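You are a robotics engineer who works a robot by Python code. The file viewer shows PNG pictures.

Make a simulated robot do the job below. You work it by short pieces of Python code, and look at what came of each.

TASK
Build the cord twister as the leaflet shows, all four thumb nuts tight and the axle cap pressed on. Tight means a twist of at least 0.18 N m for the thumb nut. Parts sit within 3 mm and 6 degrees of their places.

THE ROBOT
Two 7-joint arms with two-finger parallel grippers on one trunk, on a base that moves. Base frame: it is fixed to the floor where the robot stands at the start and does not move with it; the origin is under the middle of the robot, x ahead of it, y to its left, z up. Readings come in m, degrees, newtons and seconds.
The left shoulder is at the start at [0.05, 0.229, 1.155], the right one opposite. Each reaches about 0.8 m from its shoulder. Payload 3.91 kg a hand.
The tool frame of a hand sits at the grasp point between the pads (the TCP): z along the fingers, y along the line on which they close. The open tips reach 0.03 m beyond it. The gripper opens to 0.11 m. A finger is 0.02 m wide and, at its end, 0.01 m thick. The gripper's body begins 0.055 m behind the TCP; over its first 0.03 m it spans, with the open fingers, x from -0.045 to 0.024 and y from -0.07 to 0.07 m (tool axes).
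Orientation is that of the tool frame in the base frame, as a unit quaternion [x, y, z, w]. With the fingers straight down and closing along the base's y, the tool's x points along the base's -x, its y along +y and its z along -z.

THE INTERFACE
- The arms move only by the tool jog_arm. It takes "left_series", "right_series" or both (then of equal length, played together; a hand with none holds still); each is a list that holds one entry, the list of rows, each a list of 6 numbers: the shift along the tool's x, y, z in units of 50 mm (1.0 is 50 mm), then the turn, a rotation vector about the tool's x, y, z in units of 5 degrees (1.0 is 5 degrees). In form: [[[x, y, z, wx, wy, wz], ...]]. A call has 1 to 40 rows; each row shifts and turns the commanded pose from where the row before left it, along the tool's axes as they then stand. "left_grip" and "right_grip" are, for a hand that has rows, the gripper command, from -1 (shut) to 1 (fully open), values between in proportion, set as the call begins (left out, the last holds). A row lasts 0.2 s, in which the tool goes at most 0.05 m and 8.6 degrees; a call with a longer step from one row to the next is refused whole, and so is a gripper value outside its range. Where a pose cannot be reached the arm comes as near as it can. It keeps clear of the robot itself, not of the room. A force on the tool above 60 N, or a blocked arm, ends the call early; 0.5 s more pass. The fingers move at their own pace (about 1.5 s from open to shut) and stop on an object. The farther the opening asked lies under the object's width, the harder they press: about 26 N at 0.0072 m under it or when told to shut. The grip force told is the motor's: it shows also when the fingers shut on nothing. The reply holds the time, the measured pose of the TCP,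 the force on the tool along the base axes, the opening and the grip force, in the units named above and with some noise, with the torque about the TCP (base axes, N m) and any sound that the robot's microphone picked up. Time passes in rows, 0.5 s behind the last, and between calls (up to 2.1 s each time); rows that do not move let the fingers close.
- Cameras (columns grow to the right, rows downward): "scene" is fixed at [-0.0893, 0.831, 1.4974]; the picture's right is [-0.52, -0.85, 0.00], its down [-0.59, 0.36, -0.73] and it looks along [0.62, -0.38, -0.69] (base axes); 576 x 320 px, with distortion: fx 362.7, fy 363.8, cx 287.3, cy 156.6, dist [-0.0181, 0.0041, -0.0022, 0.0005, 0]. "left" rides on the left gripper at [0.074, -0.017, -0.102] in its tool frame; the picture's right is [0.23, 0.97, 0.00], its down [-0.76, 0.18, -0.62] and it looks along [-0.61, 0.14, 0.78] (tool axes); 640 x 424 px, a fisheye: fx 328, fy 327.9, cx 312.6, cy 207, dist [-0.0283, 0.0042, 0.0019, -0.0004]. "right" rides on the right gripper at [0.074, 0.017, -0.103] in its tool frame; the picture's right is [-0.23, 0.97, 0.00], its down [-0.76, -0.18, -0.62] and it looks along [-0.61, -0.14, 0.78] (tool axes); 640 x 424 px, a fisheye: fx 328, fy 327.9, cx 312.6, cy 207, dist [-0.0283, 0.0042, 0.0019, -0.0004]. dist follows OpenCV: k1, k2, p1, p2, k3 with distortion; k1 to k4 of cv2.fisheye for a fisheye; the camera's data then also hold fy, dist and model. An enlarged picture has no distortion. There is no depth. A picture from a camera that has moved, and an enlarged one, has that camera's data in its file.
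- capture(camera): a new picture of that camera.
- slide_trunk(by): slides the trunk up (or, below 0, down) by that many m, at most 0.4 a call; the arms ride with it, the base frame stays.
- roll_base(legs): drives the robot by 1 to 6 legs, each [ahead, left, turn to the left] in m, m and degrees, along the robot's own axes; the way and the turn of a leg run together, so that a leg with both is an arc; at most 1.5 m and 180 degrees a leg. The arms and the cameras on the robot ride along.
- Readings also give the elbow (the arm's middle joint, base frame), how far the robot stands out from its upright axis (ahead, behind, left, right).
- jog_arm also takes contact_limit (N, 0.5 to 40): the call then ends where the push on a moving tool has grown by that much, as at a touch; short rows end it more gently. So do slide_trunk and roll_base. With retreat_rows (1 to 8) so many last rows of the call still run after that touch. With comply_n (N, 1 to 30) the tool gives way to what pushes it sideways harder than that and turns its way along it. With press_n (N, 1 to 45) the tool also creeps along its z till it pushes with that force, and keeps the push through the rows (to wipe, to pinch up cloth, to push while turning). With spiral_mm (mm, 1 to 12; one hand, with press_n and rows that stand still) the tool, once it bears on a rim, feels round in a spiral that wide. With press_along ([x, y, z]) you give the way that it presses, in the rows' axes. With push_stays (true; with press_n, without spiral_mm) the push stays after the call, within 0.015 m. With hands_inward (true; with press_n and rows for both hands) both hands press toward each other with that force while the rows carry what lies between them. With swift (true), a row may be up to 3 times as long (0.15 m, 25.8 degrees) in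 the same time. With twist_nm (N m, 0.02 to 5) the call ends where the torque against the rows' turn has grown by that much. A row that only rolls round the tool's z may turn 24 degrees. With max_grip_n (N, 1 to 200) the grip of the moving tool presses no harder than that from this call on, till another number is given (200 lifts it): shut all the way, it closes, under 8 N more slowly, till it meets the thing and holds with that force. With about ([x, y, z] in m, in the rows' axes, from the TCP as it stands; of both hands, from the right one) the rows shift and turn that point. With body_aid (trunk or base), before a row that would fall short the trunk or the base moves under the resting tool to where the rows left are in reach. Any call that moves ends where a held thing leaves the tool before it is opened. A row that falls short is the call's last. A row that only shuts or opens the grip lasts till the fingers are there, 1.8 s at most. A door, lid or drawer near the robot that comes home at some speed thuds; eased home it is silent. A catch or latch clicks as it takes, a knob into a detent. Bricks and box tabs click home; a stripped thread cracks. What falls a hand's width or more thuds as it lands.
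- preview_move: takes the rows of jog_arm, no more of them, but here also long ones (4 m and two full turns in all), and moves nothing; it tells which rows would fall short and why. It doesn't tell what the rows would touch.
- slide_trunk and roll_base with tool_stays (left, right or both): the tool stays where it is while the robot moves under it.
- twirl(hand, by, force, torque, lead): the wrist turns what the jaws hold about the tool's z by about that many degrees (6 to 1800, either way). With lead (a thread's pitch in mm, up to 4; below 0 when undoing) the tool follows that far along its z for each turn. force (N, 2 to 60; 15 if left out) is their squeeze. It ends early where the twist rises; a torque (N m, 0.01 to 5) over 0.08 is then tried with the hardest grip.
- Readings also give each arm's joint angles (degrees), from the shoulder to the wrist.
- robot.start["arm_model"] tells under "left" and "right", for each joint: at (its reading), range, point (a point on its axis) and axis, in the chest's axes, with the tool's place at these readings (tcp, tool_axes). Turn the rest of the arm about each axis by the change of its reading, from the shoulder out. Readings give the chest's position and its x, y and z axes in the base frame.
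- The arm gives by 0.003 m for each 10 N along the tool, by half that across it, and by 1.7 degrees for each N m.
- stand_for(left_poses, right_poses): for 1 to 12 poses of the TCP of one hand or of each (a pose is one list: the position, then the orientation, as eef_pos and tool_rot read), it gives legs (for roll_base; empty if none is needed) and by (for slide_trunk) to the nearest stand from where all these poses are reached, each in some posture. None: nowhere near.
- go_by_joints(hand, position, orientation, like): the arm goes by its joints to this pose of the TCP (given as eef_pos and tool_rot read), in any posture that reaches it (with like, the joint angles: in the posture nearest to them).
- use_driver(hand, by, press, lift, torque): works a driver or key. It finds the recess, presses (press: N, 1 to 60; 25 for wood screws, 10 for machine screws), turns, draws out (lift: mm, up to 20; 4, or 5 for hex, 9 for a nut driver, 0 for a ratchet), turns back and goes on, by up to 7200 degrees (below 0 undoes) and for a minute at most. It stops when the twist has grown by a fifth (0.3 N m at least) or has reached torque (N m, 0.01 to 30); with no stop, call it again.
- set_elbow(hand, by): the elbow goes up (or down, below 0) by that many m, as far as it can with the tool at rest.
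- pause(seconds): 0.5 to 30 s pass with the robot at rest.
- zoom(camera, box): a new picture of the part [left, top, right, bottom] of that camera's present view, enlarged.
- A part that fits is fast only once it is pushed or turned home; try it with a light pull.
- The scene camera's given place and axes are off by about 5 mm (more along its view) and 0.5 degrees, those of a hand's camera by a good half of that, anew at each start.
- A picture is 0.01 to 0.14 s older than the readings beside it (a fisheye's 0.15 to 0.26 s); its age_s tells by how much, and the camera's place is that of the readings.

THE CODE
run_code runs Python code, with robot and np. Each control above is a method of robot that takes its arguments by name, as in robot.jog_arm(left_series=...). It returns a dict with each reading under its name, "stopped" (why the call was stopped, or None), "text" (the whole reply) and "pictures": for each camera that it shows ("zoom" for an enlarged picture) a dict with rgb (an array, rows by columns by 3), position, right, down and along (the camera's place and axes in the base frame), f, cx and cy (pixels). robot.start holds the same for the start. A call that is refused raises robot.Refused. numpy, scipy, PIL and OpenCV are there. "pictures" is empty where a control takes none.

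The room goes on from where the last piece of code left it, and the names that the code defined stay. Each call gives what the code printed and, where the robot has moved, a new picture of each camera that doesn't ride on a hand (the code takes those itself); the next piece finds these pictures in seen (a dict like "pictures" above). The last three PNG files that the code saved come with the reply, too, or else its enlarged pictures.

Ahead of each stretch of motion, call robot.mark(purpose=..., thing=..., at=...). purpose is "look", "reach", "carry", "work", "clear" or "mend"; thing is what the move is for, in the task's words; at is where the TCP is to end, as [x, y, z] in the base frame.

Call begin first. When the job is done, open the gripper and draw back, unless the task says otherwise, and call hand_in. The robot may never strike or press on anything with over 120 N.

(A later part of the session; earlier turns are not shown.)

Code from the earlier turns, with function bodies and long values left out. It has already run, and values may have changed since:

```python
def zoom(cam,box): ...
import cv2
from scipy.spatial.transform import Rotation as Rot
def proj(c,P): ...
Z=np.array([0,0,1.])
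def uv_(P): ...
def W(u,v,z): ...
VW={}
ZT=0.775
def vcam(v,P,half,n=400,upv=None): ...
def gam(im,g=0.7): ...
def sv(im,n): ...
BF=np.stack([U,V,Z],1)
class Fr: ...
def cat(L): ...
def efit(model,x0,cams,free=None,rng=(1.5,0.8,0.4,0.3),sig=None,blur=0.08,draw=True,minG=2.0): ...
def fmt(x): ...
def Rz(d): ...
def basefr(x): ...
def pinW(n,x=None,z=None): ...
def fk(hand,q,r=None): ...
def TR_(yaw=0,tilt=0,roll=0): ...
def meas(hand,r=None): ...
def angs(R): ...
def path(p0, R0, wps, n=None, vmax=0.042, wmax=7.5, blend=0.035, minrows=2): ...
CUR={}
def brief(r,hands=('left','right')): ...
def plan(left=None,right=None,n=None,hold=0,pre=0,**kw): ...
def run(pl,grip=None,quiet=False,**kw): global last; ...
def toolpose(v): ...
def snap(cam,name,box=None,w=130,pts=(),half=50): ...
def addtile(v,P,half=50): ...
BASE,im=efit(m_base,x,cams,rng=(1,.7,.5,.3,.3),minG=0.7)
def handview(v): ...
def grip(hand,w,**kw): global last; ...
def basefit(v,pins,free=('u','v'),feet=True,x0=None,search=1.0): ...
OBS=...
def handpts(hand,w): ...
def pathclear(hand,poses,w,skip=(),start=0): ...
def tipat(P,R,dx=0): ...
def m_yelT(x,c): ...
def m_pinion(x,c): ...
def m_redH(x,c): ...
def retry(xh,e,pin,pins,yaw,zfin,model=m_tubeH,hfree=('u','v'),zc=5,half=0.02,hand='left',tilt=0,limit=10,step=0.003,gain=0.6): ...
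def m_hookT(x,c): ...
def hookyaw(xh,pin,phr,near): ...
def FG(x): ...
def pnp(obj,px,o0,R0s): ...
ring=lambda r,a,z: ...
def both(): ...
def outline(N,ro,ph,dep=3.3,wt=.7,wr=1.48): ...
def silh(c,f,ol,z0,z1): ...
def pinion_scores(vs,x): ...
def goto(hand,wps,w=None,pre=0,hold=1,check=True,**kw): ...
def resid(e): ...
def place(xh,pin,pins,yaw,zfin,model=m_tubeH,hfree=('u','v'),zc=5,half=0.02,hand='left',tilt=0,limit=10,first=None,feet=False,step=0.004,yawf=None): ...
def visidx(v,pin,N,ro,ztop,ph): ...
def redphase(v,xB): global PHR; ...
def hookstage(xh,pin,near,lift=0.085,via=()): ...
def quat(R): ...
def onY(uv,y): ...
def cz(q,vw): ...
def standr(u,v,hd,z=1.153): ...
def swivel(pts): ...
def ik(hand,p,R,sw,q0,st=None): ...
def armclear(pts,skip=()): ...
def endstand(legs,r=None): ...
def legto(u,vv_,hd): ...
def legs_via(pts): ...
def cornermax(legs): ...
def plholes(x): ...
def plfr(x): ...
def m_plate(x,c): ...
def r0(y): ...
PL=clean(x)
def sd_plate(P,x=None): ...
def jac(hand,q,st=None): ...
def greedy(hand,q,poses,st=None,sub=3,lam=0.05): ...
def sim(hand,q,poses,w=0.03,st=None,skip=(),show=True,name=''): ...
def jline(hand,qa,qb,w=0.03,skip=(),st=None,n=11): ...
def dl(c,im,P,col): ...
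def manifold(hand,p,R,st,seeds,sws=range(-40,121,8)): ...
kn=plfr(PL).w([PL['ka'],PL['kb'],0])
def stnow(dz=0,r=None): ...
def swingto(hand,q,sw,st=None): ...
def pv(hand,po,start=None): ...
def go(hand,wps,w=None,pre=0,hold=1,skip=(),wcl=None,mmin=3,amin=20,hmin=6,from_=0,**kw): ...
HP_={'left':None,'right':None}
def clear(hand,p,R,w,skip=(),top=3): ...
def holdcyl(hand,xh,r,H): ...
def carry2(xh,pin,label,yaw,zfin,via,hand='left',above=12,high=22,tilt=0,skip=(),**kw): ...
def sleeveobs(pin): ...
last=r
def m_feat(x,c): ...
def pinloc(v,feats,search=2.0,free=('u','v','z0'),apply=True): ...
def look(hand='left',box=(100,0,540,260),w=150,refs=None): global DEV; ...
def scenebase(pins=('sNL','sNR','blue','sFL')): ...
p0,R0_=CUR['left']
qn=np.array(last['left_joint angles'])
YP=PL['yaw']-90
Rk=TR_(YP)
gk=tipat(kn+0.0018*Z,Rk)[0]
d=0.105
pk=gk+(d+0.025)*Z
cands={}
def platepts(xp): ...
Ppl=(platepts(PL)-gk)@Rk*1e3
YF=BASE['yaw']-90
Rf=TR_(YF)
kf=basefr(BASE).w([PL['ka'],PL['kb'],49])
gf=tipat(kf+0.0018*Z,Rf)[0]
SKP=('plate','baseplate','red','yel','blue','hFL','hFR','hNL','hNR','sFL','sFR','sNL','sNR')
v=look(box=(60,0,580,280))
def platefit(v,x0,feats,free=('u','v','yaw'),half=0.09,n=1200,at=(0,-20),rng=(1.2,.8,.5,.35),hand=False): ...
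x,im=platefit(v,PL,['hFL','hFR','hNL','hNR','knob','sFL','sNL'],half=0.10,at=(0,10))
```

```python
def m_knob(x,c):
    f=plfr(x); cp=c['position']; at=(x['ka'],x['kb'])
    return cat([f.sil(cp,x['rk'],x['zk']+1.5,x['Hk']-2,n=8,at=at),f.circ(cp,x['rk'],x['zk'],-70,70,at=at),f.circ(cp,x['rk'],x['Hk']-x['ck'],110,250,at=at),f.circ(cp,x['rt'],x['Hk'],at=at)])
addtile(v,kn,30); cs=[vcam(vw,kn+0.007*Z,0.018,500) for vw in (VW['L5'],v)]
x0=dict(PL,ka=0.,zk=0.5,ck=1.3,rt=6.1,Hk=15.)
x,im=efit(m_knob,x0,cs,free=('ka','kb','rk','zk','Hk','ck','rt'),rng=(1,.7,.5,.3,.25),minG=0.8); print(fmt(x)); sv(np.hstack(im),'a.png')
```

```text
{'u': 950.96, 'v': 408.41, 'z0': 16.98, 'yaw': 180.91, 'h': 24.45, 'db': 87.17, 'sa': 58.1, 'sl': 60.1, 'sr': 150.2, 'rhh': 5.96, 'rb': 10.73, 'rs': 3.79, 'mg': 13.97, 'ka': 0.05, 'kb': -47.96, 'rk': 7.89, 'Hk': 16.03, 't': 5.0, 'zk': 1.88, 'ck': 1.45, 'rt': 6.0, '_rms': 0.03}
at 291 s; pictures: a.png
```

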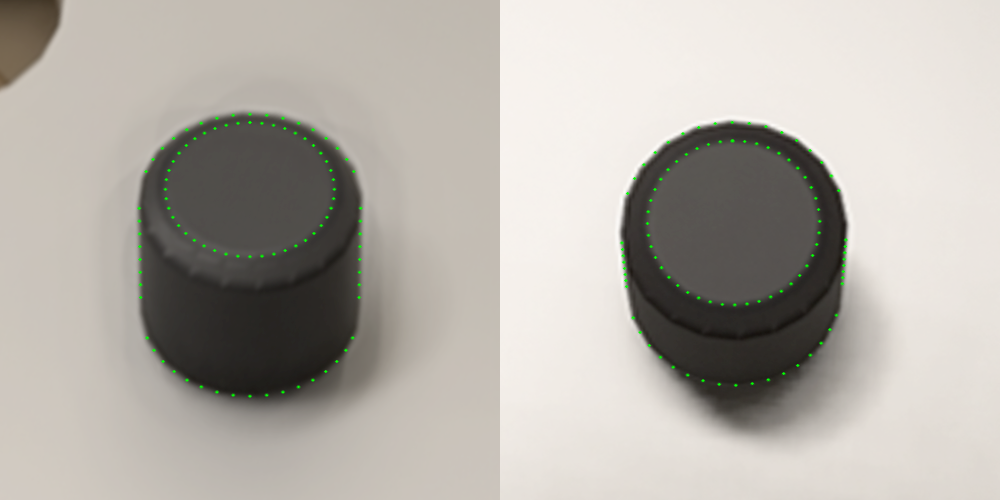

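```python
PL.update(ka=0.0,kb=-48.0,rk=7.9,Hk=16.0); kn=plfr(PL).w([0,-48,0]); gk=tipat(kn+0.0016*Z,Rk)[0]; print(uv_(gk)*1e3)
v.name='L13'; VW['L13']=v; BREF=('L5','L6','L13','S','R1')
robot.mark(purpose='reach',thing='top plate',at=gk.tolist())
r=robot.slide_trunk(by=-0.104); last=r; brief(r,('left',)); CUR['left']=meas('left',r); CUR['right']=meas('right',r)
print(armclear(fk('left',last['left_joint angles'])[2],('wall',)))
v=look(box=(60,0,580,280)); print((uv_(CUR['left'][0]-gk)*1e3).round(1))
x,im=platefit(v,PL,['hFR','hNR','blue'],half=0.07,at=(0,-45),n=900)
sv(cv2.resize(gam(v.base['rgb']),(960,636)),'a.png'); sv(im,'b.png')
```

```text
[950.1968 456.399  838.2886]
left uvz [949.2 457.5 865.4] ang [91.   -0.13 -0.19] F [ 0.2 -0.6 -0.2] M [-0.04  0.01 -0.01] w 0.0325 0.0 q [65.3, 124.2, -124.8, 64.2, 135.4, -51.5, 86.5] elb [0.71 0.43 1.23]
t 292.9 chest z 1.1737 stopped: None ['stops so far: 2']
('leaf', 53)
loc 1085 corr [ 2.07  0.41 -0.46 -0.   -0.07  0.01] tool [951.51 457.54 864.79] [90.9  -0.03 -0.25]
dev [ 2.3  0.  -0.6]
[ 1.3  1.1 26.5]
plate {'u': 0.02, 'v': 0.09, 'yaw': 0.03} 0.042
at 293 s; pictures: scene, a.png, b.png
```

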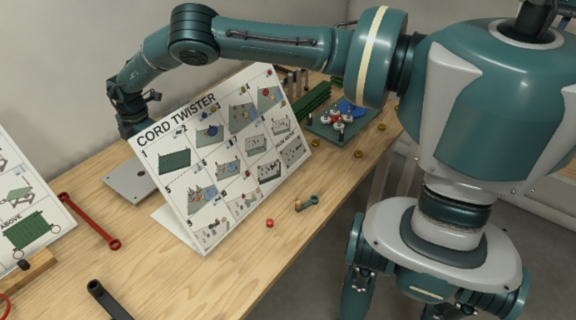

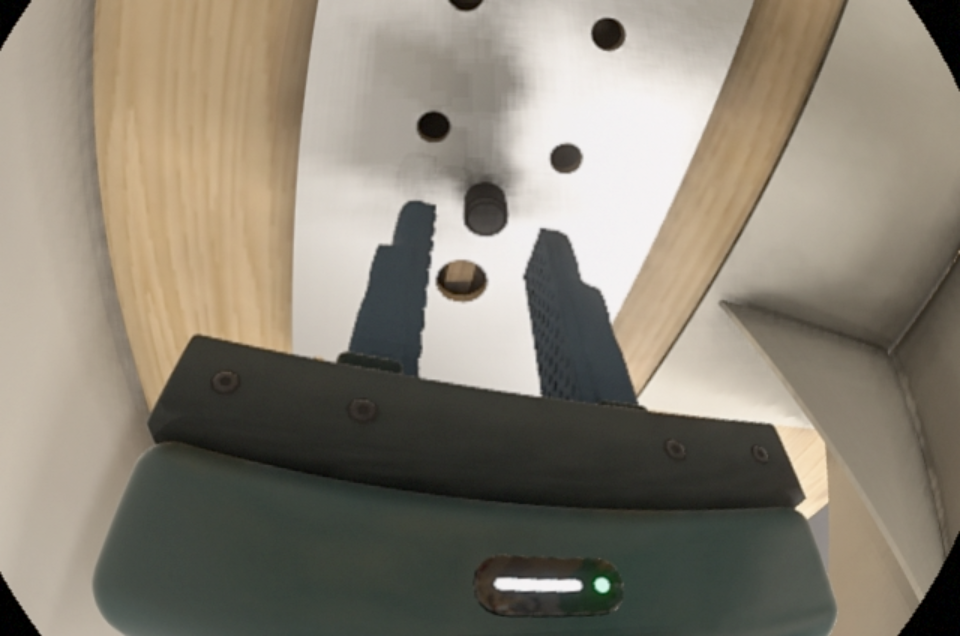

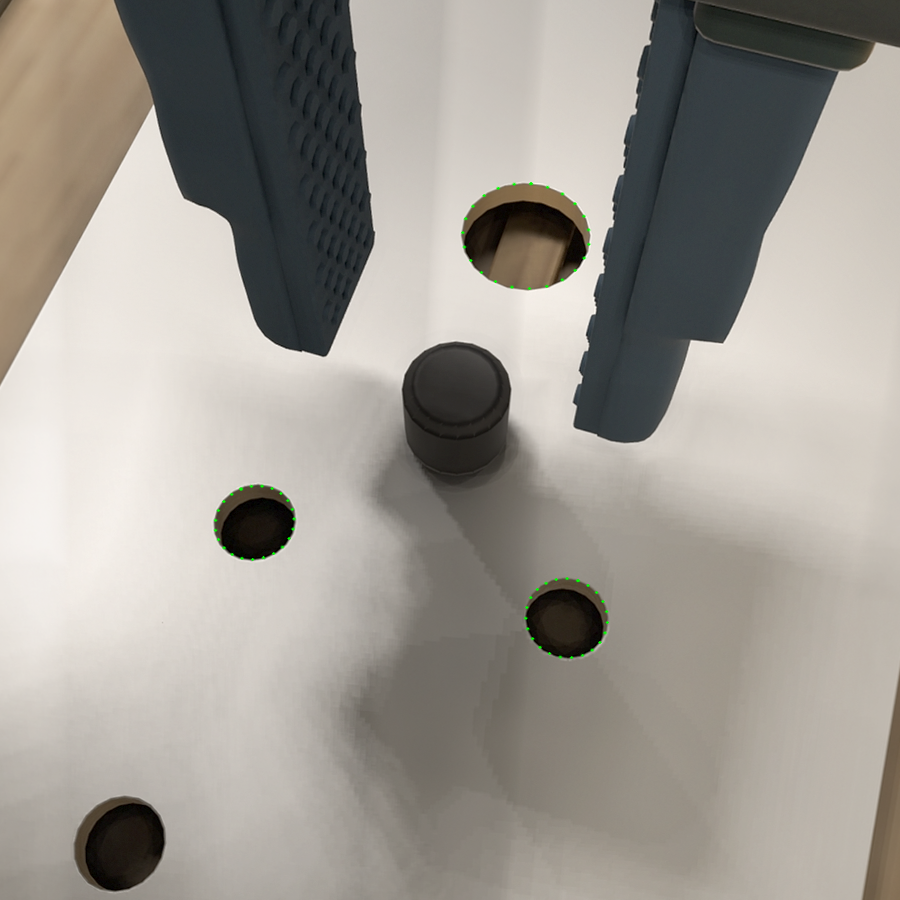

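```python
gk2=gk+0.0008*Z
r=run(plan(left=[(gk2,Rk)],vmax=0.012)); assert np.linalg.norm(r['left_contact_force'])<4
r=grip('left',0.0); print(armclear(fk('left',last['left_joint angles'])[2],('wall',)))
v=look(box=(60,0,580,280)); print((uv_(CUR['left'][0]-gk)*1e3).round(1))
def m_plate2(x,c):
    f=plfr(x); cp=c['position']; L=[m_plate(x,dict(c,feat=[k for k in c['feat'] if k!='sides']))]
    if 'sides' in c['feat']:
        A=x['sa']+x['mg']; L+=[f.seg((s*A,c.get('b0',15),0),(s*A,c.get('b1',-100),0),24,0.02) for s in (1,-1)]
    return cat(L)
def platecams(v,x0,feats=('hFR','hNR','hFL','hNL'),sides=(20,-95)):
    f=plfr(x0); cs=[]; hs=plholes(x0)
    for k in feats:
        c=vcam(v,f.w([hs[k][0],hs[k][1],0]),hs[k][2]*1.7e-3,240); c['feat']=[k]; cs.append(c)
    for s in ((1,-1) if sides else ()):
        A=s*(x0['sa']+x0['mg']); c=vcam(v,f.w([A,np.mean(sides),0]),0.065,900); c['feat']=[]; c['edge']=((A,sides[0],0),(A,sides[1],0)); cs.append(c)
    return cs
def m_plate3(x,c):
    return plfr(x).seg(*c['edge'],30,0.02) if 'edge' in c else m_plate(x,c)
def plateinhand(v,x0,free=('u','v','z0','yaw','ta','tb'),rng=(1.2,.8,.5,.35),**kw):
    cs=platecams(handview(v),x0,**kw); x,im=efit(m_plate3,x0,cs,free=free,rng=rng,sig=dict(z0=2,ta=2,tb=2)); print('plate in hand',{k:round(float(x[k]),2) for k in free},round(x['_rms'],3))
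    return x,np.hstack([cv2.resize(i,(240,240),interpolation=cv2.INTER_AREA) for i in im])
p,Rt=toolpose(v); A=TR_(0)@Rt.T; o=uv_(A@(plfr(PL).o-p))*1e3; Rp_=BF.T@A@plfr(PL).R; yw=np.degrees(np.arctan2(Rp_[1,0],Rp_[0,0])); e_=Rot.from_matrix(Rp_@Rz(-yw)).as_euler('xyz',degrees=True)
xp=dict(PL,u=o[0],v=o[1],z0=o[2],yaw=yw,ta=e_[0],tb=e_[1],_hand=1); print({k:round(float(xp[k]),2) for k in ('u','v','z0','yaw','ta','tb')})
addtile(v,plfr(PL).w([24,24,0]),40); addtile(v,plfr(PL).w([-24,24,0]),40)
xp,im=plateinhand(v,xp)
sv(cv2.resize(gam(v.base['rgb']),(960,636)),'a.png'); sv(im,'b.png')
```

```text
left err mm [-2.8 -0.5 -0.8]
left uvz [947.4 455.9 838.3] ang [91.   -0.13 -0.19] F [-0.5 -0.4 -0.9] M [-0.02  0.02 -0.02] w 0.0325 0.1 q [70.1, 122.1, -130.4, 62.5, 135.6, -49.2, 86.2] elb [0.71 0.42 1.21]
t 294.3 chest z 1.1736 stopped: None ["left joints allow a turn about the tool's z of: [260.0, -100.0]", 'stops so far: 2']
left uvz [947.7 455.8 838.3] ang [90.84  0.06  0.1 ] F [1.1 1.1 0.7] M [ 0.01 -0.04 -0.02] w 0.0156 26.2 q [70.5, 122.0, -130.5, 62.0, 135.8, -49.7, 85.9] elb [0.71 0.42 1.21]
t 295.0 chest z 1.1736 stopped: None ["left joints allow a turn about the tool's z of: [260.0, -100.0]", 'stops so far: 2']
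('leaf', 36)
loc 859 corr [ 2.35  0.79 -0.35 -0.   -0.05  0.03] tool [950.14 455.71 837.67] [90.87  0.22  0.04]
dev [-0.1 -0.7 -1.4]
[-0.1 -0.7 -0.6]
{'u': -47.18, 'v': -0.12, 'z0': -33.17, 'yaw': 90.04, 'ta': -0.04, 'tb': -0.22}
plate in hand {'u': -47.03, 'v': 0.21, 'z0': -33.41, 'yaw': 90.01, 'ta': -0.14, 'tb': -0.08} 0.023
at 295 s; pictures: scene, a.png, b.png
```

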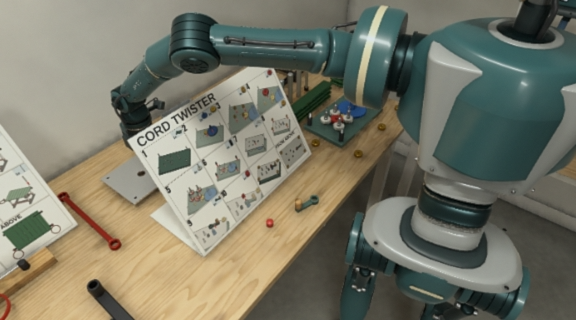

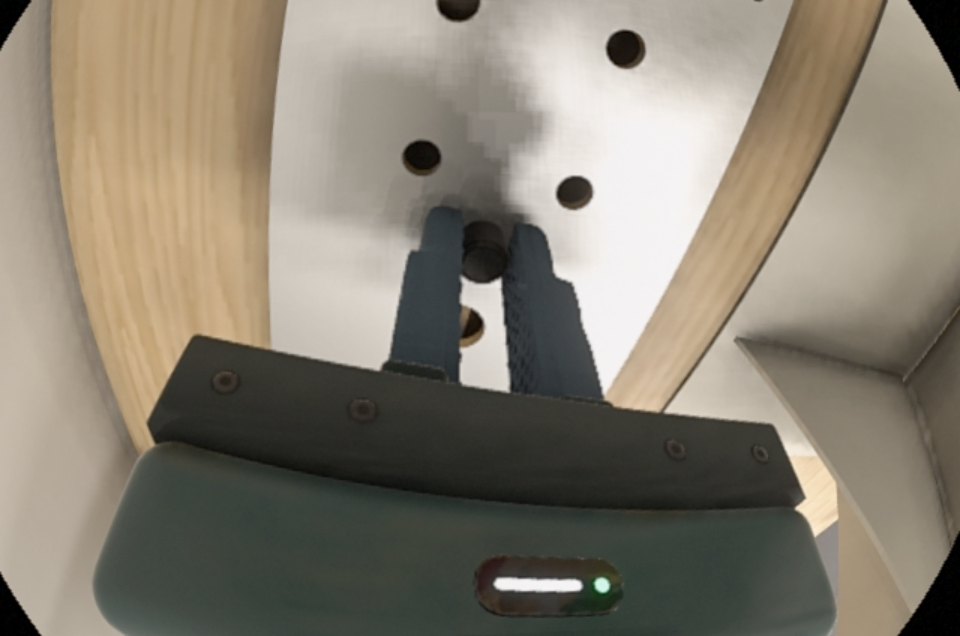

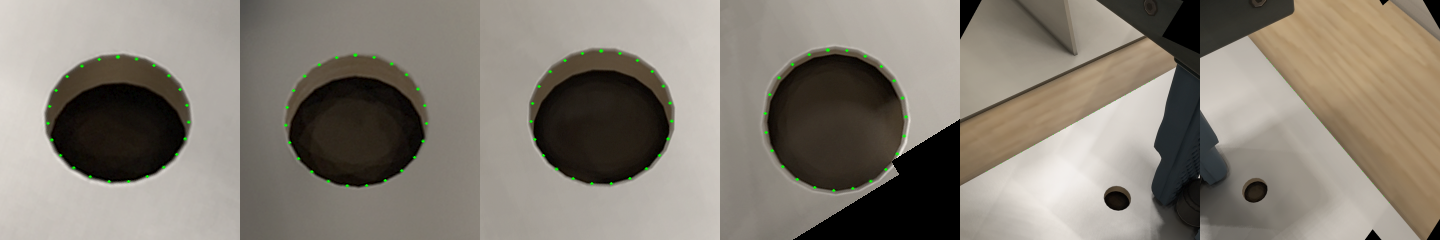

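```python
xp0=dict(xp); kf=basefr(BASE).w([0,-48,49]); gf=tipat(kf+0.0014*Z,Rf)[0]
robot.mark(purpose='carry',thing='top plate',at=gf.tolist())
r=robot.slide_trunk(by=0.103); last=r; brief(r,('left',)); CUR['left']=meas('left',r); CUR['right']=meas('right',r)
def platesnap(v):
    h=handview(v)
    for ab in ([24,24],[-24,24],[24,-24],[-24,-24]):
        u_,w_=proj(h.c(),plfr(xp).w(ab+[0])); u_=np.clip(u_,35,605); w_=np.clip(w_,35,389); v.tiles.append(zoom('left',[u_-35,w_-35,u_+35,w_+35]))
v=look(box=(60,0,580,280)); platesnap(v); xp,im=plateinhand(v,xp)
S_=snap('scene','Sx',pts=[W(0.95,0.52,ZT+0.06)],half=48)
sv(cv2.resize(gam(v.base['rgb']),(960,636)),'a.png'); sv(im,'b.png'); sv(gam(S_.tiles[-1]['rgb']),'c.png')
```

```text
left uvz [949.2 456.1 940. ] ang [90.84  0.06  0.1 ] F [ 0.2 -0.3 -3.2] M [0.02 0.01 0.04] w 0.0156 26.0 q [70.2, 121.8, -130.7, 61.9, 136.4, -49.5, 85.6] elb [0.71 0.42 1.31]
t 296.8 chest z 1.2765 stopped: None ['stops so far: 2']
loc 1268 corr [ 1.28  0.76 -0.56 -0.01 -0.11  0.11] tool [950.68 455.61 939.82] [90.91  0.1   0.08]
dev [ 1.5 -0.5 -0.2]
plate in hand {'u': -46.88, 'v': 0.09, 'z0': -33.63, 'yaw': 90.01, 'ta': 0.1, 'tb': -0.09} 0.046
at 297 s; pictures: scene, a.png, b.png, c.png
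```

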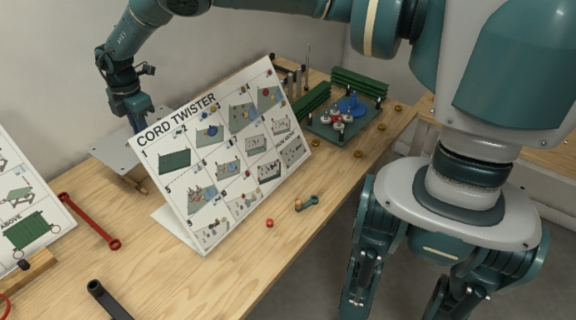

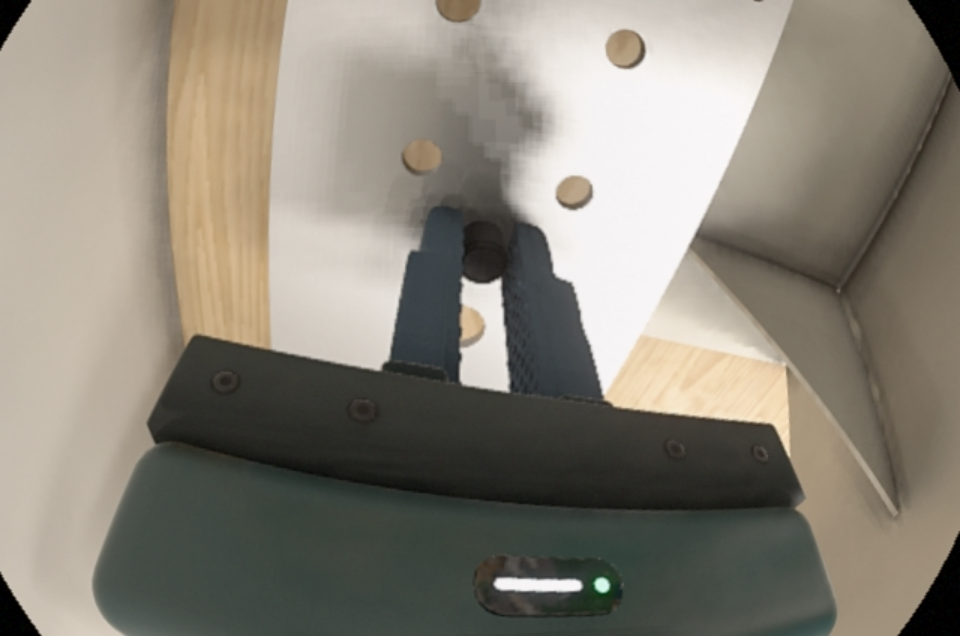

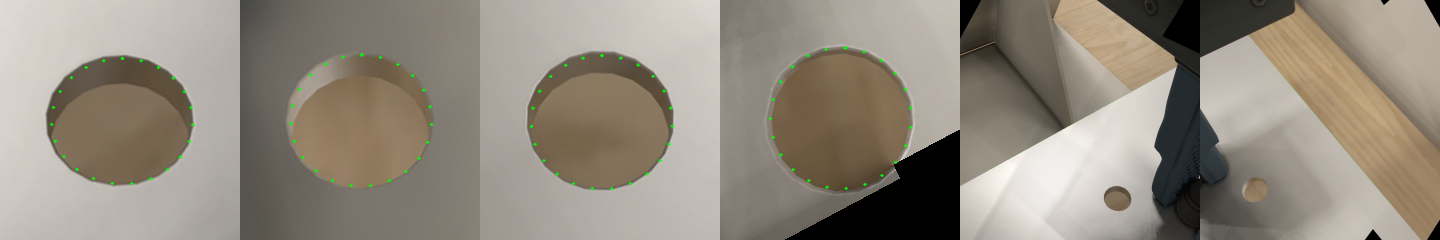

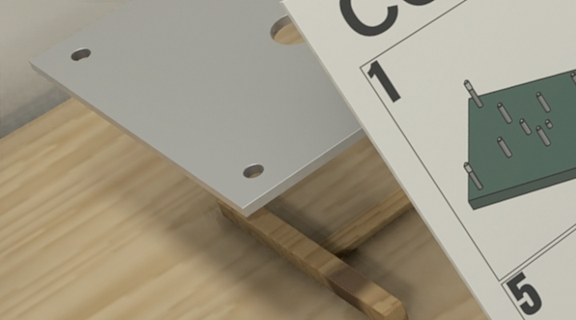

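```python
xp=dict(xp0); del OBS['plate']
HP_['left']=platepts(xp)@TR_(0)*1e3
def toolplate(xp,z,du=(0,0),dyaw=0,xB=None):
    # tool pose that puts the plate's underside at height z over the pins
    xB=xB or BASE; Rw=BF@Rz(xB['yaw']+dyaw); ow=W((xB['u']+du[0])*1e-3,(xB['v']+du[1])*1e-3,ZT+(z+5)*1e-3); f=plfr(xp)
    A=Rw@f.R.T; return ow-A@f.o,A@TR_(0)
pf,Rf=toolplate(xp,103); print(uv_(pf)*1e3,angs(Rf))
p0,R0_=CUR['left']; qn=last['left_joint angles']
for nm,via in dict(a=[(W(0.965,0.30,ZT+0.24),TR_(60)),(W(0.95,0.05,ZT+0.30),TR_(5)),(W(0.80,-0.09,ZT+0.31),TR_(-45)),(W(0.66,-0.06,ZT+0.27),Rf)],
                   b=[(W(0.95,0.36,ZT+0.29),TR_(70)),(W(0.90,0.13,ZT+0.365),TR_(10)),(W(0.72,-0.04,ZT+0.335),TR_(-65))],
                   c=[(W(0.96,0.30,ZT+0.24),TR_(70)),(W(0.94,0.02,ZT+0.30),TR_(25)),(W(0.78,-0.07,ZT+0.31),TR_(-25)),(W(0.65,-0.06,ZT+0.26),TR_(-80))]).items():
    cands[nm]=via+[(pf+0.05*Z,Rf),(pf,Rf)]; po=path(p0,R0_,cands[nm],blend=0.06,vmax=0.036,wmax=6.5); qc,*_=sim('left',qn,po,0.016,name=nm,skip=('blue',))
    print(pathclear('left',po,0.016,('blue','hFL','hFR','hNL','hNR')))
    sim('left',qc,path(pf,Rf,[(pf-0.06*Z,Rf)],vmax=0.02),0.016,name='  set',skip=SKP)
```

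```text
[640.5378 -51.5717 929.0429] [-93.72   0.08   0.14]
a rows 35 end q [ 36.  70. -59. 118.  65. -79.  28.] sw -3 margin J6 16 @22 arm ((69, 'leaf'), 34) hand ((24.0, 'hFL'), 34) maxstep 7.0
[(11.5, 'leaf', 33.4), (12, 'leaf', 33.7), (11, 'leaf', 34.6), (12.5, 'leaf', 35.0)]
  set rows 5 end q [ 31.  66. -63. 111.  59. -73.  27.] sw -2 margin J4 27 @0 arm ((41, 'leaf'), 4) hand ((19.5, 'slatA'), 2) maxstep 2.0
b rows 34 end q [ 18.  64. -38. 118.  60. -87.  24.] sw -13 margin J6 14 @26 arm ((31, 'leaf'), 33) hand ((17.3, 'leaf'), 8) maxstep 8.0
[(8, 'leaf', 17.3), (8.5, 'leaf', 17.8), (7.5, 'leaf', 19.4), (9, 'leaf', 19.5)]
  set rows 5 end q [ 15.  60. -41. 111.  54. -81.  22.] sw -13 margin J4 27 @0 arm ((13, 'leaf'), 4) hand ((19.5, 'slatA'), 2) maxstep 2.0
c rows 35 end q [ 32.  69. -55. 118.  64. -81.  28.] sw -4 margin J6 17 @21 arm ((63, 'leaf'), 34) hand ((24.0, 'hFL'), 34) maxstep 8.0
[(26, 'thin', 41.6), (34, 'sFL', 42.0), (26.5, 'thin', 42.3), (25.5, 'thin', 43.8)]
  set rows 5 end q [ 28.  65. -58. 111.  58. -74.  26.] sw -3 margin J4 27 @0 arm ((37, 'leaf'), 4) hand ((19.5, 'slatA'), 2) maxstep 2.0
at 297 s; pictures: none, as the robot has not moved
```

```python
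r=go('left',cands['c'],skip=('blue',),blend=0.06,vmax=0.036,wmax=6.5,hmin=15,mmin=12,wcl=0.016)
v=look(box=(0,0,640,280),w=140); platesnap(v); x1,im=plateinhand(v,xp)
sv(cv2.resize(gam(v.base['rgb']),(1280,848)),'a.png'); sv(im,'b.png')
S_=snap('scene','Sx',pts=[pinW('blue',z=70),pinW('hNL',z=70)],half=48); sv(gam(vcam(S_,basefr(BASE).w([0,-45,70]),0.13,1000)['rgb']),'c.png')
```

```text
sim rows 35 end q [ 32.  69. -55. 118.  64. -81.  28.] sw -4 margin J6 17 @21 arm ((63, 'leaf'), 34) hand ((24.0, 'hFL'), 34) maxstep 8.0
left err mm [-2.8  2.2  2.8]
left uvz [637.7 -49.4 931.8] ang [-93.61   0.09  -0.07] F [-0.9 -0.3 -4.4] M [-0.05  0.02  0.02] w 0.0156 25.9 q [30.4, 69.8, -53.0, 119.0, 64.6, -81.1, 28.0] elb [0.77 0.21 1.18]
t 304.3 chest z 1.274 stopped: None ["left joints allow a turn about the tool's z of: [200.0, -170.0]", 'stops so far: 2']
q-pred [-2.  0.  2.  1.  0. -0.  0.] arm ('leaf', 61)
loc 860 corr [ 0.86  0.17 -0.09 -0.   -0.    0.09] tool [639.61 -49.13 930.69] [-93.55   0.08  -0.06]
dev [ 1.9  0.3 -1.1]
plate in hand {'u': -47.05, 'v': 0.21, 'z0': -33.39, 'yaw': 89.98, 'ta': -0.07, 'tb': -0.17} 0.032
at 304 s; pictures: scene, a.png, b.png, c.png
```

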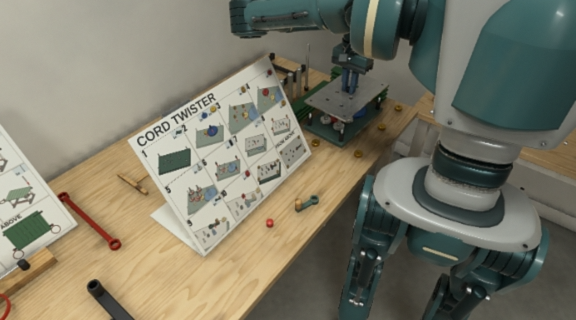

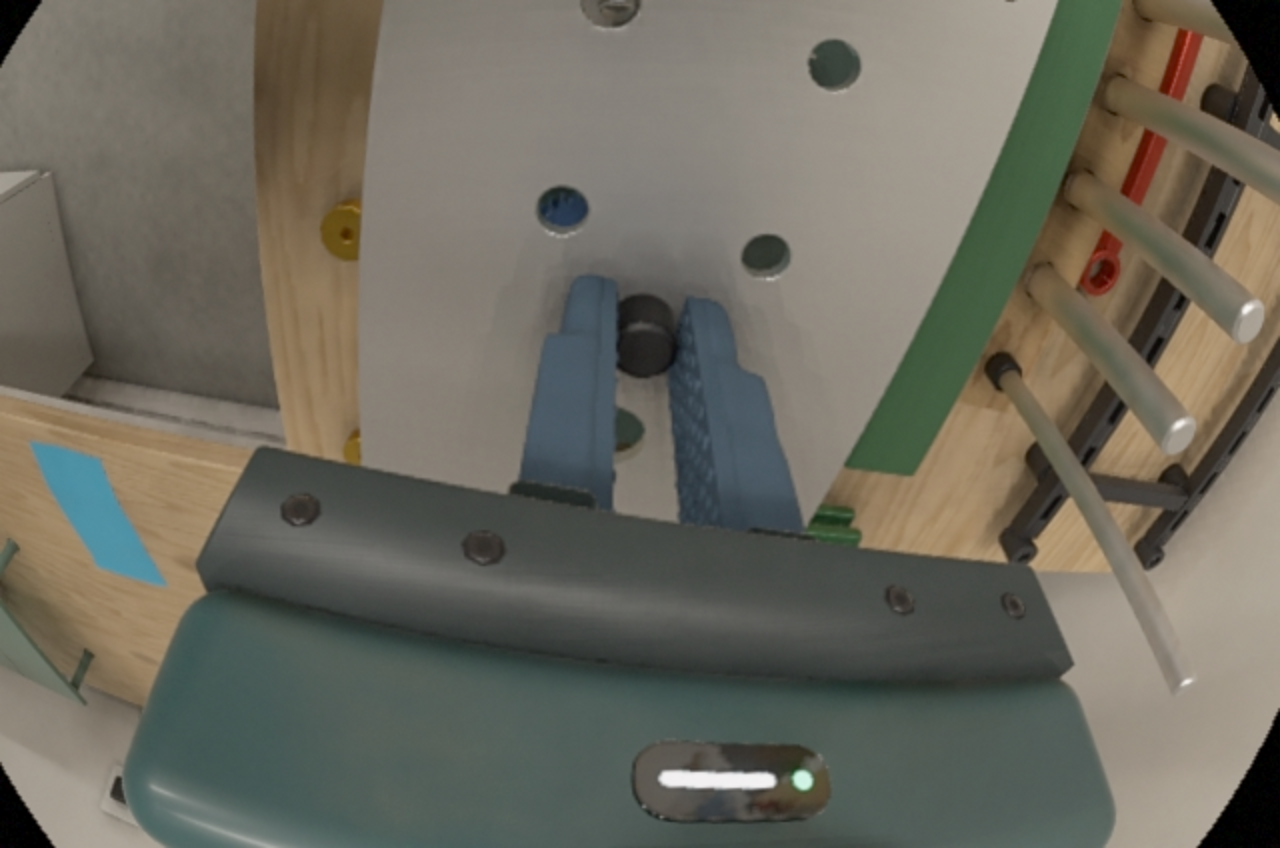

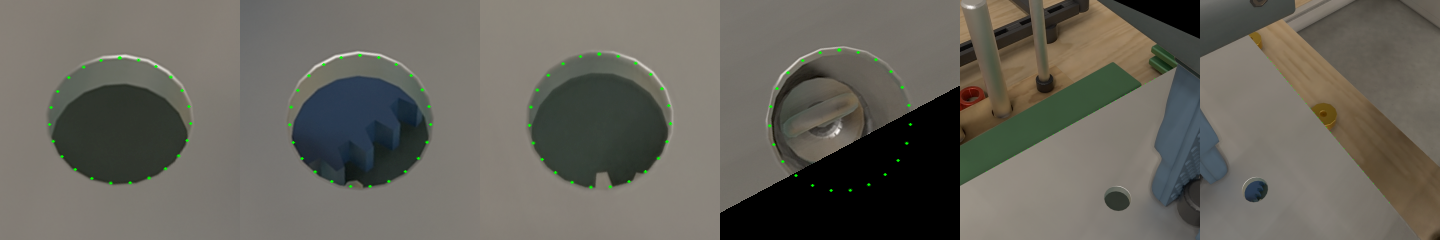

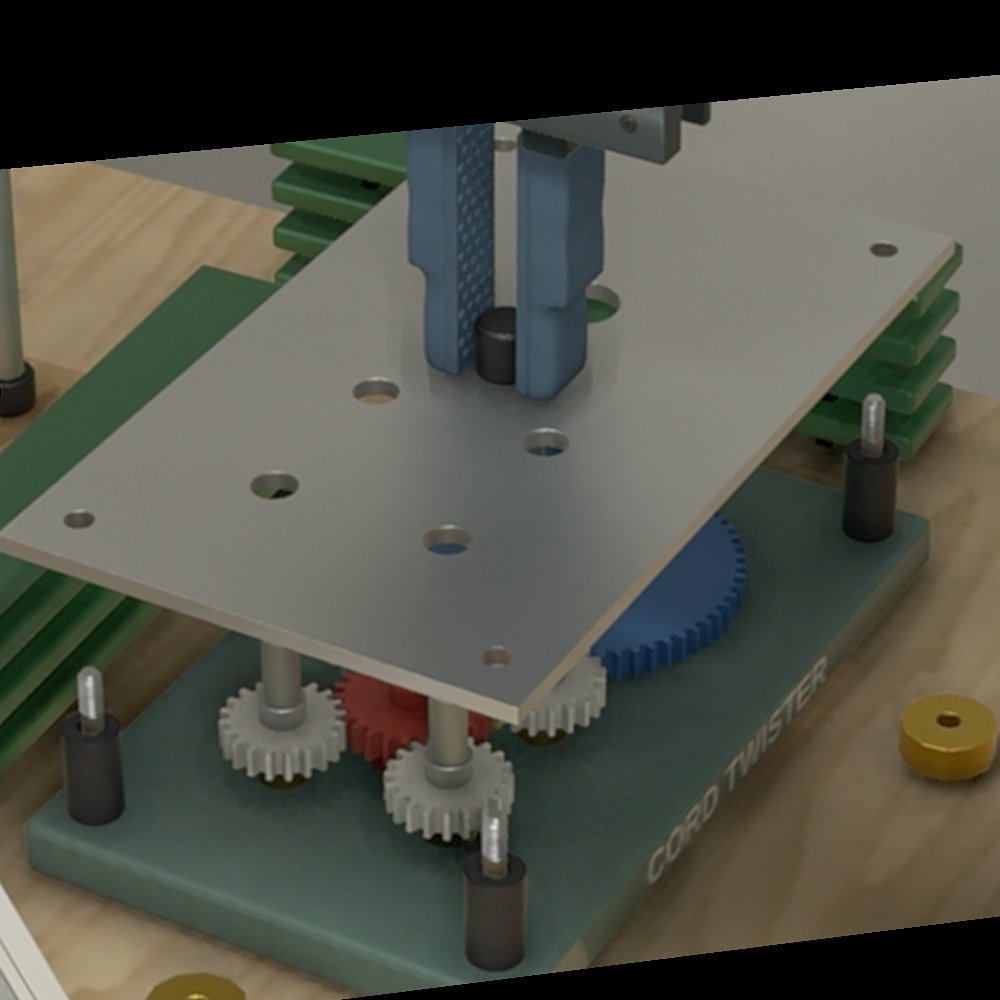

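```python
def plateworld(v,xp):
    p,R=toolpose(v); A=R@TR_(0).T; f=plfr(xp); o=uv_(p+A@f.o)*1e3; Rw=BF.T@A@f.R; yw=np.degrees(np.arctan2(Rw[1,0],Rw[0,0])); e_=Rot.from_matrix(Rw@Rz(-yw)).as_euler('xyz',degrees=True)
    x=dict(xp,u=o[0],v=o[1],z0=o[2]-ZT*1e3,yaw=yw,ta=e_[0],tb=e_[1]); x.pop('_hand'); return x
def offs(x,xB=None,tag=''):
    xB=xB or BASE; f=plfr(x); hs=plholes(x); o={k:uv_(f.w([hs[k][0],hs[k][1],-5])-pinW(k,xB,z=0))*1e3 for k in hs}
    m=uv_(f.w([0,-48,-5])-basefr(xB).w([0,-48,0]))*1e3
    print(tag,'mid',m.round(2),'dyaw',round(x['yaw']-xB['yaw'],2),'tilt',round(x['ta'],2),round(x['tb'],2),{k:o[k].round(1).tolist() for k in ('sFL','sNL','sFR','sNR')}); return m,x['yaw']-xB['yaw']
def sceneplate(xw,feats=('sFL','sNL','sNR','hFL','hNL','hFR','hNR')):
    S_=snap('scene','Sx',pts=[pinW('blue',z=xw['z0']-10),pinW('hNL',z=xw['z0']-20)],half=48); cs=platecams(S_,xw,feats,sides=None); f=plfr(xw)
    for ed in (((-72.1,70,0),(-72.1,-160,0)),((70,74.1,0),(-70,74.1,0)),((72.1,70,0),(72.1,-40,0))):
        c=vcam(S_,f.w(np.mean(ed,0)),0.1,1000); c['feat']=[]; c['edge']=ed; cs.append(c)
    x,im=efit(m_plate3,xw,cs,free=('u','v','yaw'),rng=(1.2,.8,.6,.5),minG=0.7); return S_,x,np.hstack([cv2.resize(i,(180,180),interpolation=cv2.INTER_AREA) for i in im])
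xw=plateworld(v,xp); m,dy=offs(xw,tag='hand')
S_,xs,im=sceneplate(xw); offs(xs,tag='scene')
xBs,ims=basefit(S_,['sFL','sNL','sNR'],('u','v','yaw'),feet=False)
c=vcam(v,pinW('hNL',z=80),0.01,400); im2=gam(c['rgb']).copy(); f=Fr(pinW('hNL',z=0),BF)
for z,r_ in ((61,4.7),(77,4.2)):
    for q in proj(c,f.circ(c['position'],r_,z)[0]): cv2.circle(im2,(int(q[0]),int(q[1])),1,(0,255,0),-1)
sv(im,'a.png'); sv(im2,'b.png')
```

```text
hand mid [ -1.06   2.45 104.64] dyaw 0.16 tilt 0.01 0.2 {'sFL': [-1.4, 2.6, 104.4], 'sNL': [-1.4, 2.3, 104.8], 'sFR': [-0.8, 2.6, 104.4], 'sNR': [-0.8, 2.3, 104.8]}
scene mid [ -1.55   3.3  104.64] dyaw 0.2 tilt 0.01 0.2 {'sFL': [-1.9, 3.5, 104.4], 'sNL': [-1.9, 3.1, 104.8], 'sFR': [-1.2, 3.5, 104.4], 'sNR': [-1.2, 3.1, 104.8]}
base {'u': np.float64(0.29), 'v': np.float64(0.03), 'yaw': np.float64(0.06)} 0.062
at 304 s; pictures: a.png, b.png
```

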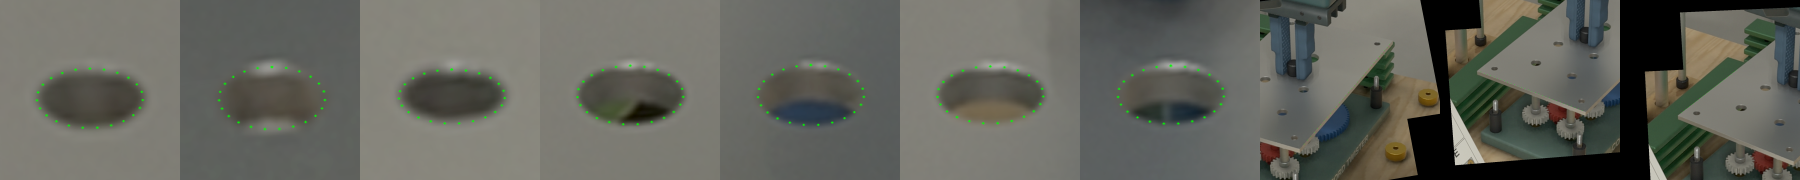

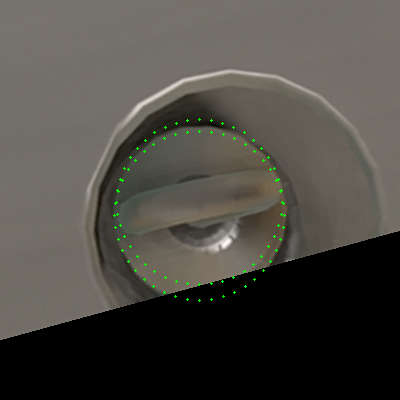

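```python
def platestep(z,m,limit=8,n=None,gain=None):
    rs=resid(m)*1e3 if gain is None else np.array(m)*(1-gain); p,R=toolplate(xp,z,du=rs[:2]); p0,R0_=CUR['left']; dz=p0[2]-p[2]
    po=[(np.r_[p[:2],p0[2]-min(0.003,dz/2)],R)]; k=max(1,int(np.ceil((po[0][0][2]-p[2])/0.004))); po+=[(po[0][0]+(p-po[0][0])*(i+1)/k,R) for i in range(k)]
    r=run({'left':po+[po[-1]]},**({'contact_limit':limit} if limit else {}))
    v=look(box=(0,0,640,280),w=140); platesnap(v); x1,im=plateinhand(v,xp); xw=plateworld(v,xp); m,dy=offs(xw,tag='hand')
    S_,xs,im3=sceneplate(xw); offs(xs,tag='scene'); print(armclear(fk('left',last['left_joint angles'])[2],('wall',)))
    sv(im[:,:960],'a.png'); sv(gam(vcam(S_,basefr(BASE).w([0,-45,60]),0.13,900)['rgb']),'c.png'); return v,m,x1
v,m,x1=platestep(86,m,limit=None)
```

```text
left err mm [-3.8 -2.6 -0.3]
left uvz [636.2 -53.3 911.7] ang [-94.18   0.27   0.37] F [-0.6  0.4 -4.2] M [-0.02 -0.02 -0.04] w 0.0156 25.7 q [29.6, 67.6, -54.2, 116.4, 62.1, -80.2, 27.1] elb [0.78 0.21 1.16]
t 305.6 chest z 1.274 stopped: None ["left joints allow a turn about the tool's z of: [200.0, -180.0]", 'stops so far: 2']
loc 867 corr [-0.02  2.83  2.31 -0.01 -0.02  0.04] tool [637.76 -51.54 913.6 ] [-94.07   0.38   0.24]
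dev [1.6 1.7 1.9]
plate in hand {'u': -47.05, 'v': 0.21, 'z0': -33.36, 'yaw': 89.97, 'ta': -0.04, 'tb': -0.14} 0.031
hand mid [-2.7   0.22 87.55] dyaw -0.35 tilt 0.29 -0.12 {'sFL': [-2.1, -0.2, 88.2], 'sNL': [-2.0, 0.5, 88.0], 'sFR': [-3.3, -0.1, 87.1], 'sNR': [-3.3, 0.6, 86.9]}
scene mid [-3.34  1.82 87.55] dyaw -0.26 tilt 0.29 -0.12 {'sFL': [-2.9, 1.5, 88.2], 'sNL': [-2.8, 2.0, 88.0], 'sFR': [-3.8, 1.6, 87.1], 'sNR': [-3.8, 2.1, 86.9]}
('leaf', 51)
at 306 s; pictures: scene, a.png, c.png
```

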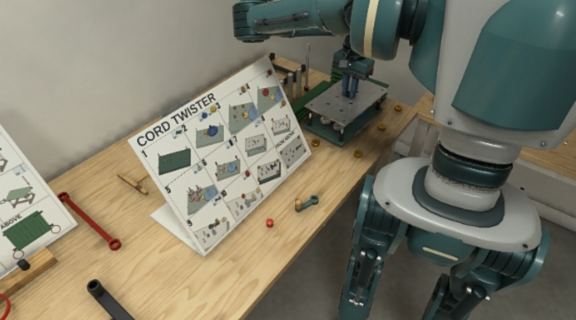

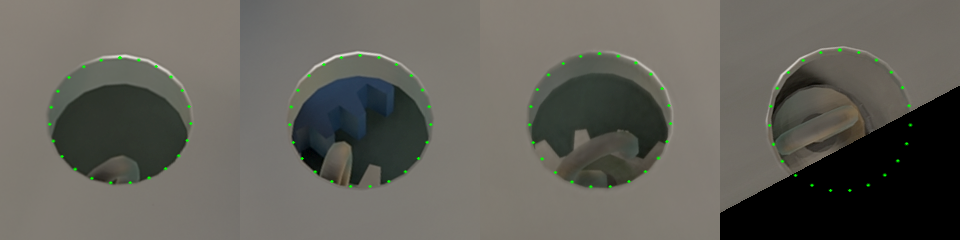

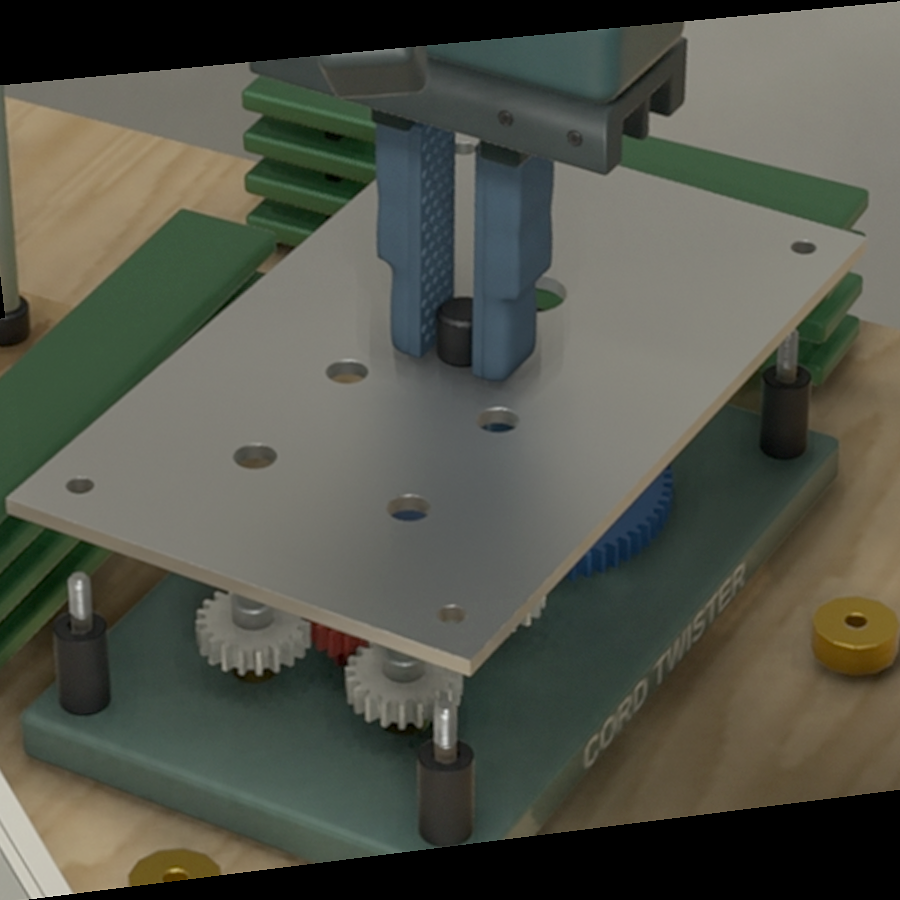

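```python
def hookcheck(v):
    o=[]
    for n in ('hNL','hFL','hNR','hFR'):
        c=vcam(v,pinW(n,z=78),0.009,360); im2=gam(c['rgb'],0.55).copy(); f=Fr(pinW(n,z=0),BF)
        for z,r_,col in ((60.5,4.7,(0,255,0)),(76.5,4.2,(255,255,0))):
            for q in proj(c,f.circ(c['position'],r_,z)[0]): cv2.circle(im2,(int(q[0]),int(q[1])),1,col,-1)
        for z in (76.5,80.5):
            q=proj(c,f.w([0,0,z])); cv2.drawMarker(im2,(int(q[0]),int(q[1])),(255,0,0),cv2.MARKER_CROSS,10,1)
        o.append(im2)
    return np.hstack(o)
sv(hookcheck(v),'a.png'); sv(hookcheck(VW['L10']),'b.png')
```

```text
at 306 s; pictures: a.png, b.png
```

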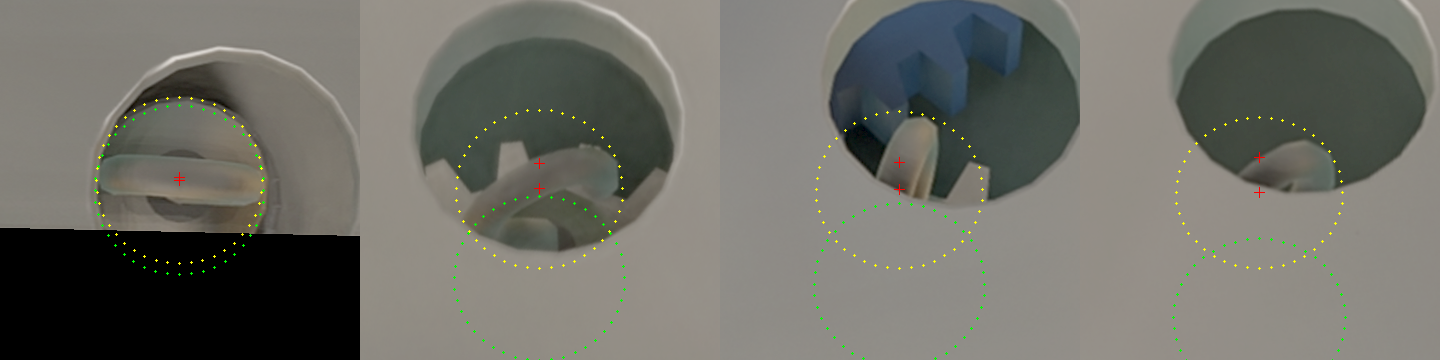

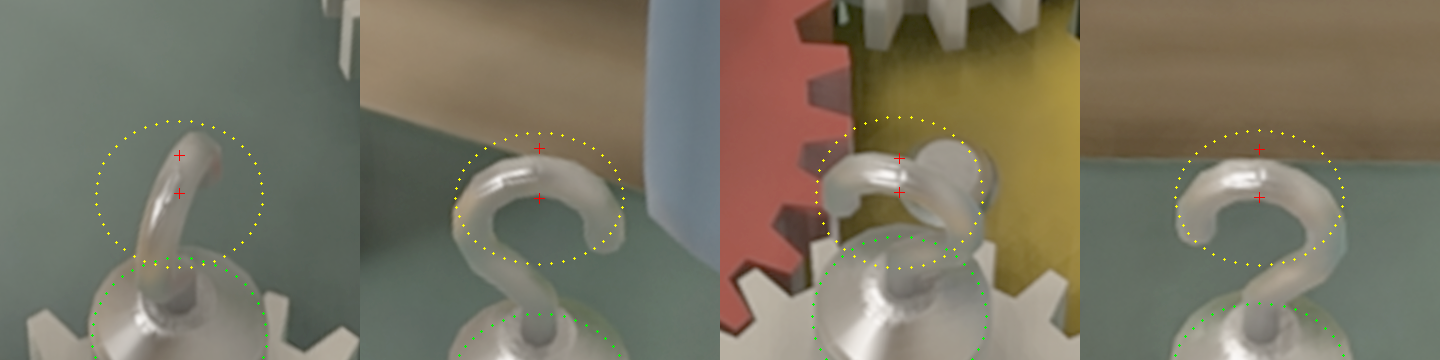

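```python
v,m,x1=platestep(81.5,m,limit=8,gain=0.85); sv(hookcheck(v),'b.png')
```

```text
left err mm [-1.3 -1.4 -1.7]
left uvz [638.9 -53.  905.8] ang [-93.61  -0.28   0.2 ] F [-0.4 -0.1 -4.1] M [-0.01  0.01  0.01] w 0.0156 26.0 q [28.7, 67.8, -54.4, 115.9, 61.4, -78.4, 27.2] elb [0.77 0.21 1.16]
t 306.4 chest z 1.274 stopped: None ["left joints allow a turn about the tool's z of: [200.0, -180.0]", 'stops so far: 2']
loc 864 corr [ 0.55  2.52  0.35  0.04  0.01 -0.02] tool [640.69 -51.19 906.16] [-93.54  -0.34   0.2 ]
dev [ 0.6  0.3 -1.4]
plate in hand {'u': -47.05, 'v': 0.22, 'z0': -33.38, 'yaw': 89.98, 'ta': -0.05, 'tb': -0.14} 0.031
hand mid [ 0.18  0.09 80.12] dyaw 0.18 tilt -0.43 -0.03 {'sFL': [-0.2, 0.3, 79.4], 'sNL': [-0.2, -0.1, 79.3], 'sFR': [0.5, 0.3, 80.9], 'sNR': [0.5, -0.1, 80.8]}
scene mid [-0.62  0.78 80.12] dyaw 0.19 tilt -0.43 -0.03 {'sFL': [-1.0, 1.0, 79.4], 'sNL': [-1.0, 0.6, 79.3], 'sFR': [-0.3, 1.0, 80.9], 'sNR': [-0.3, 0.6, 80.8]}
('leaf', 50)
at 306 s; pictures: scene, a.png, c.png, b.png
```

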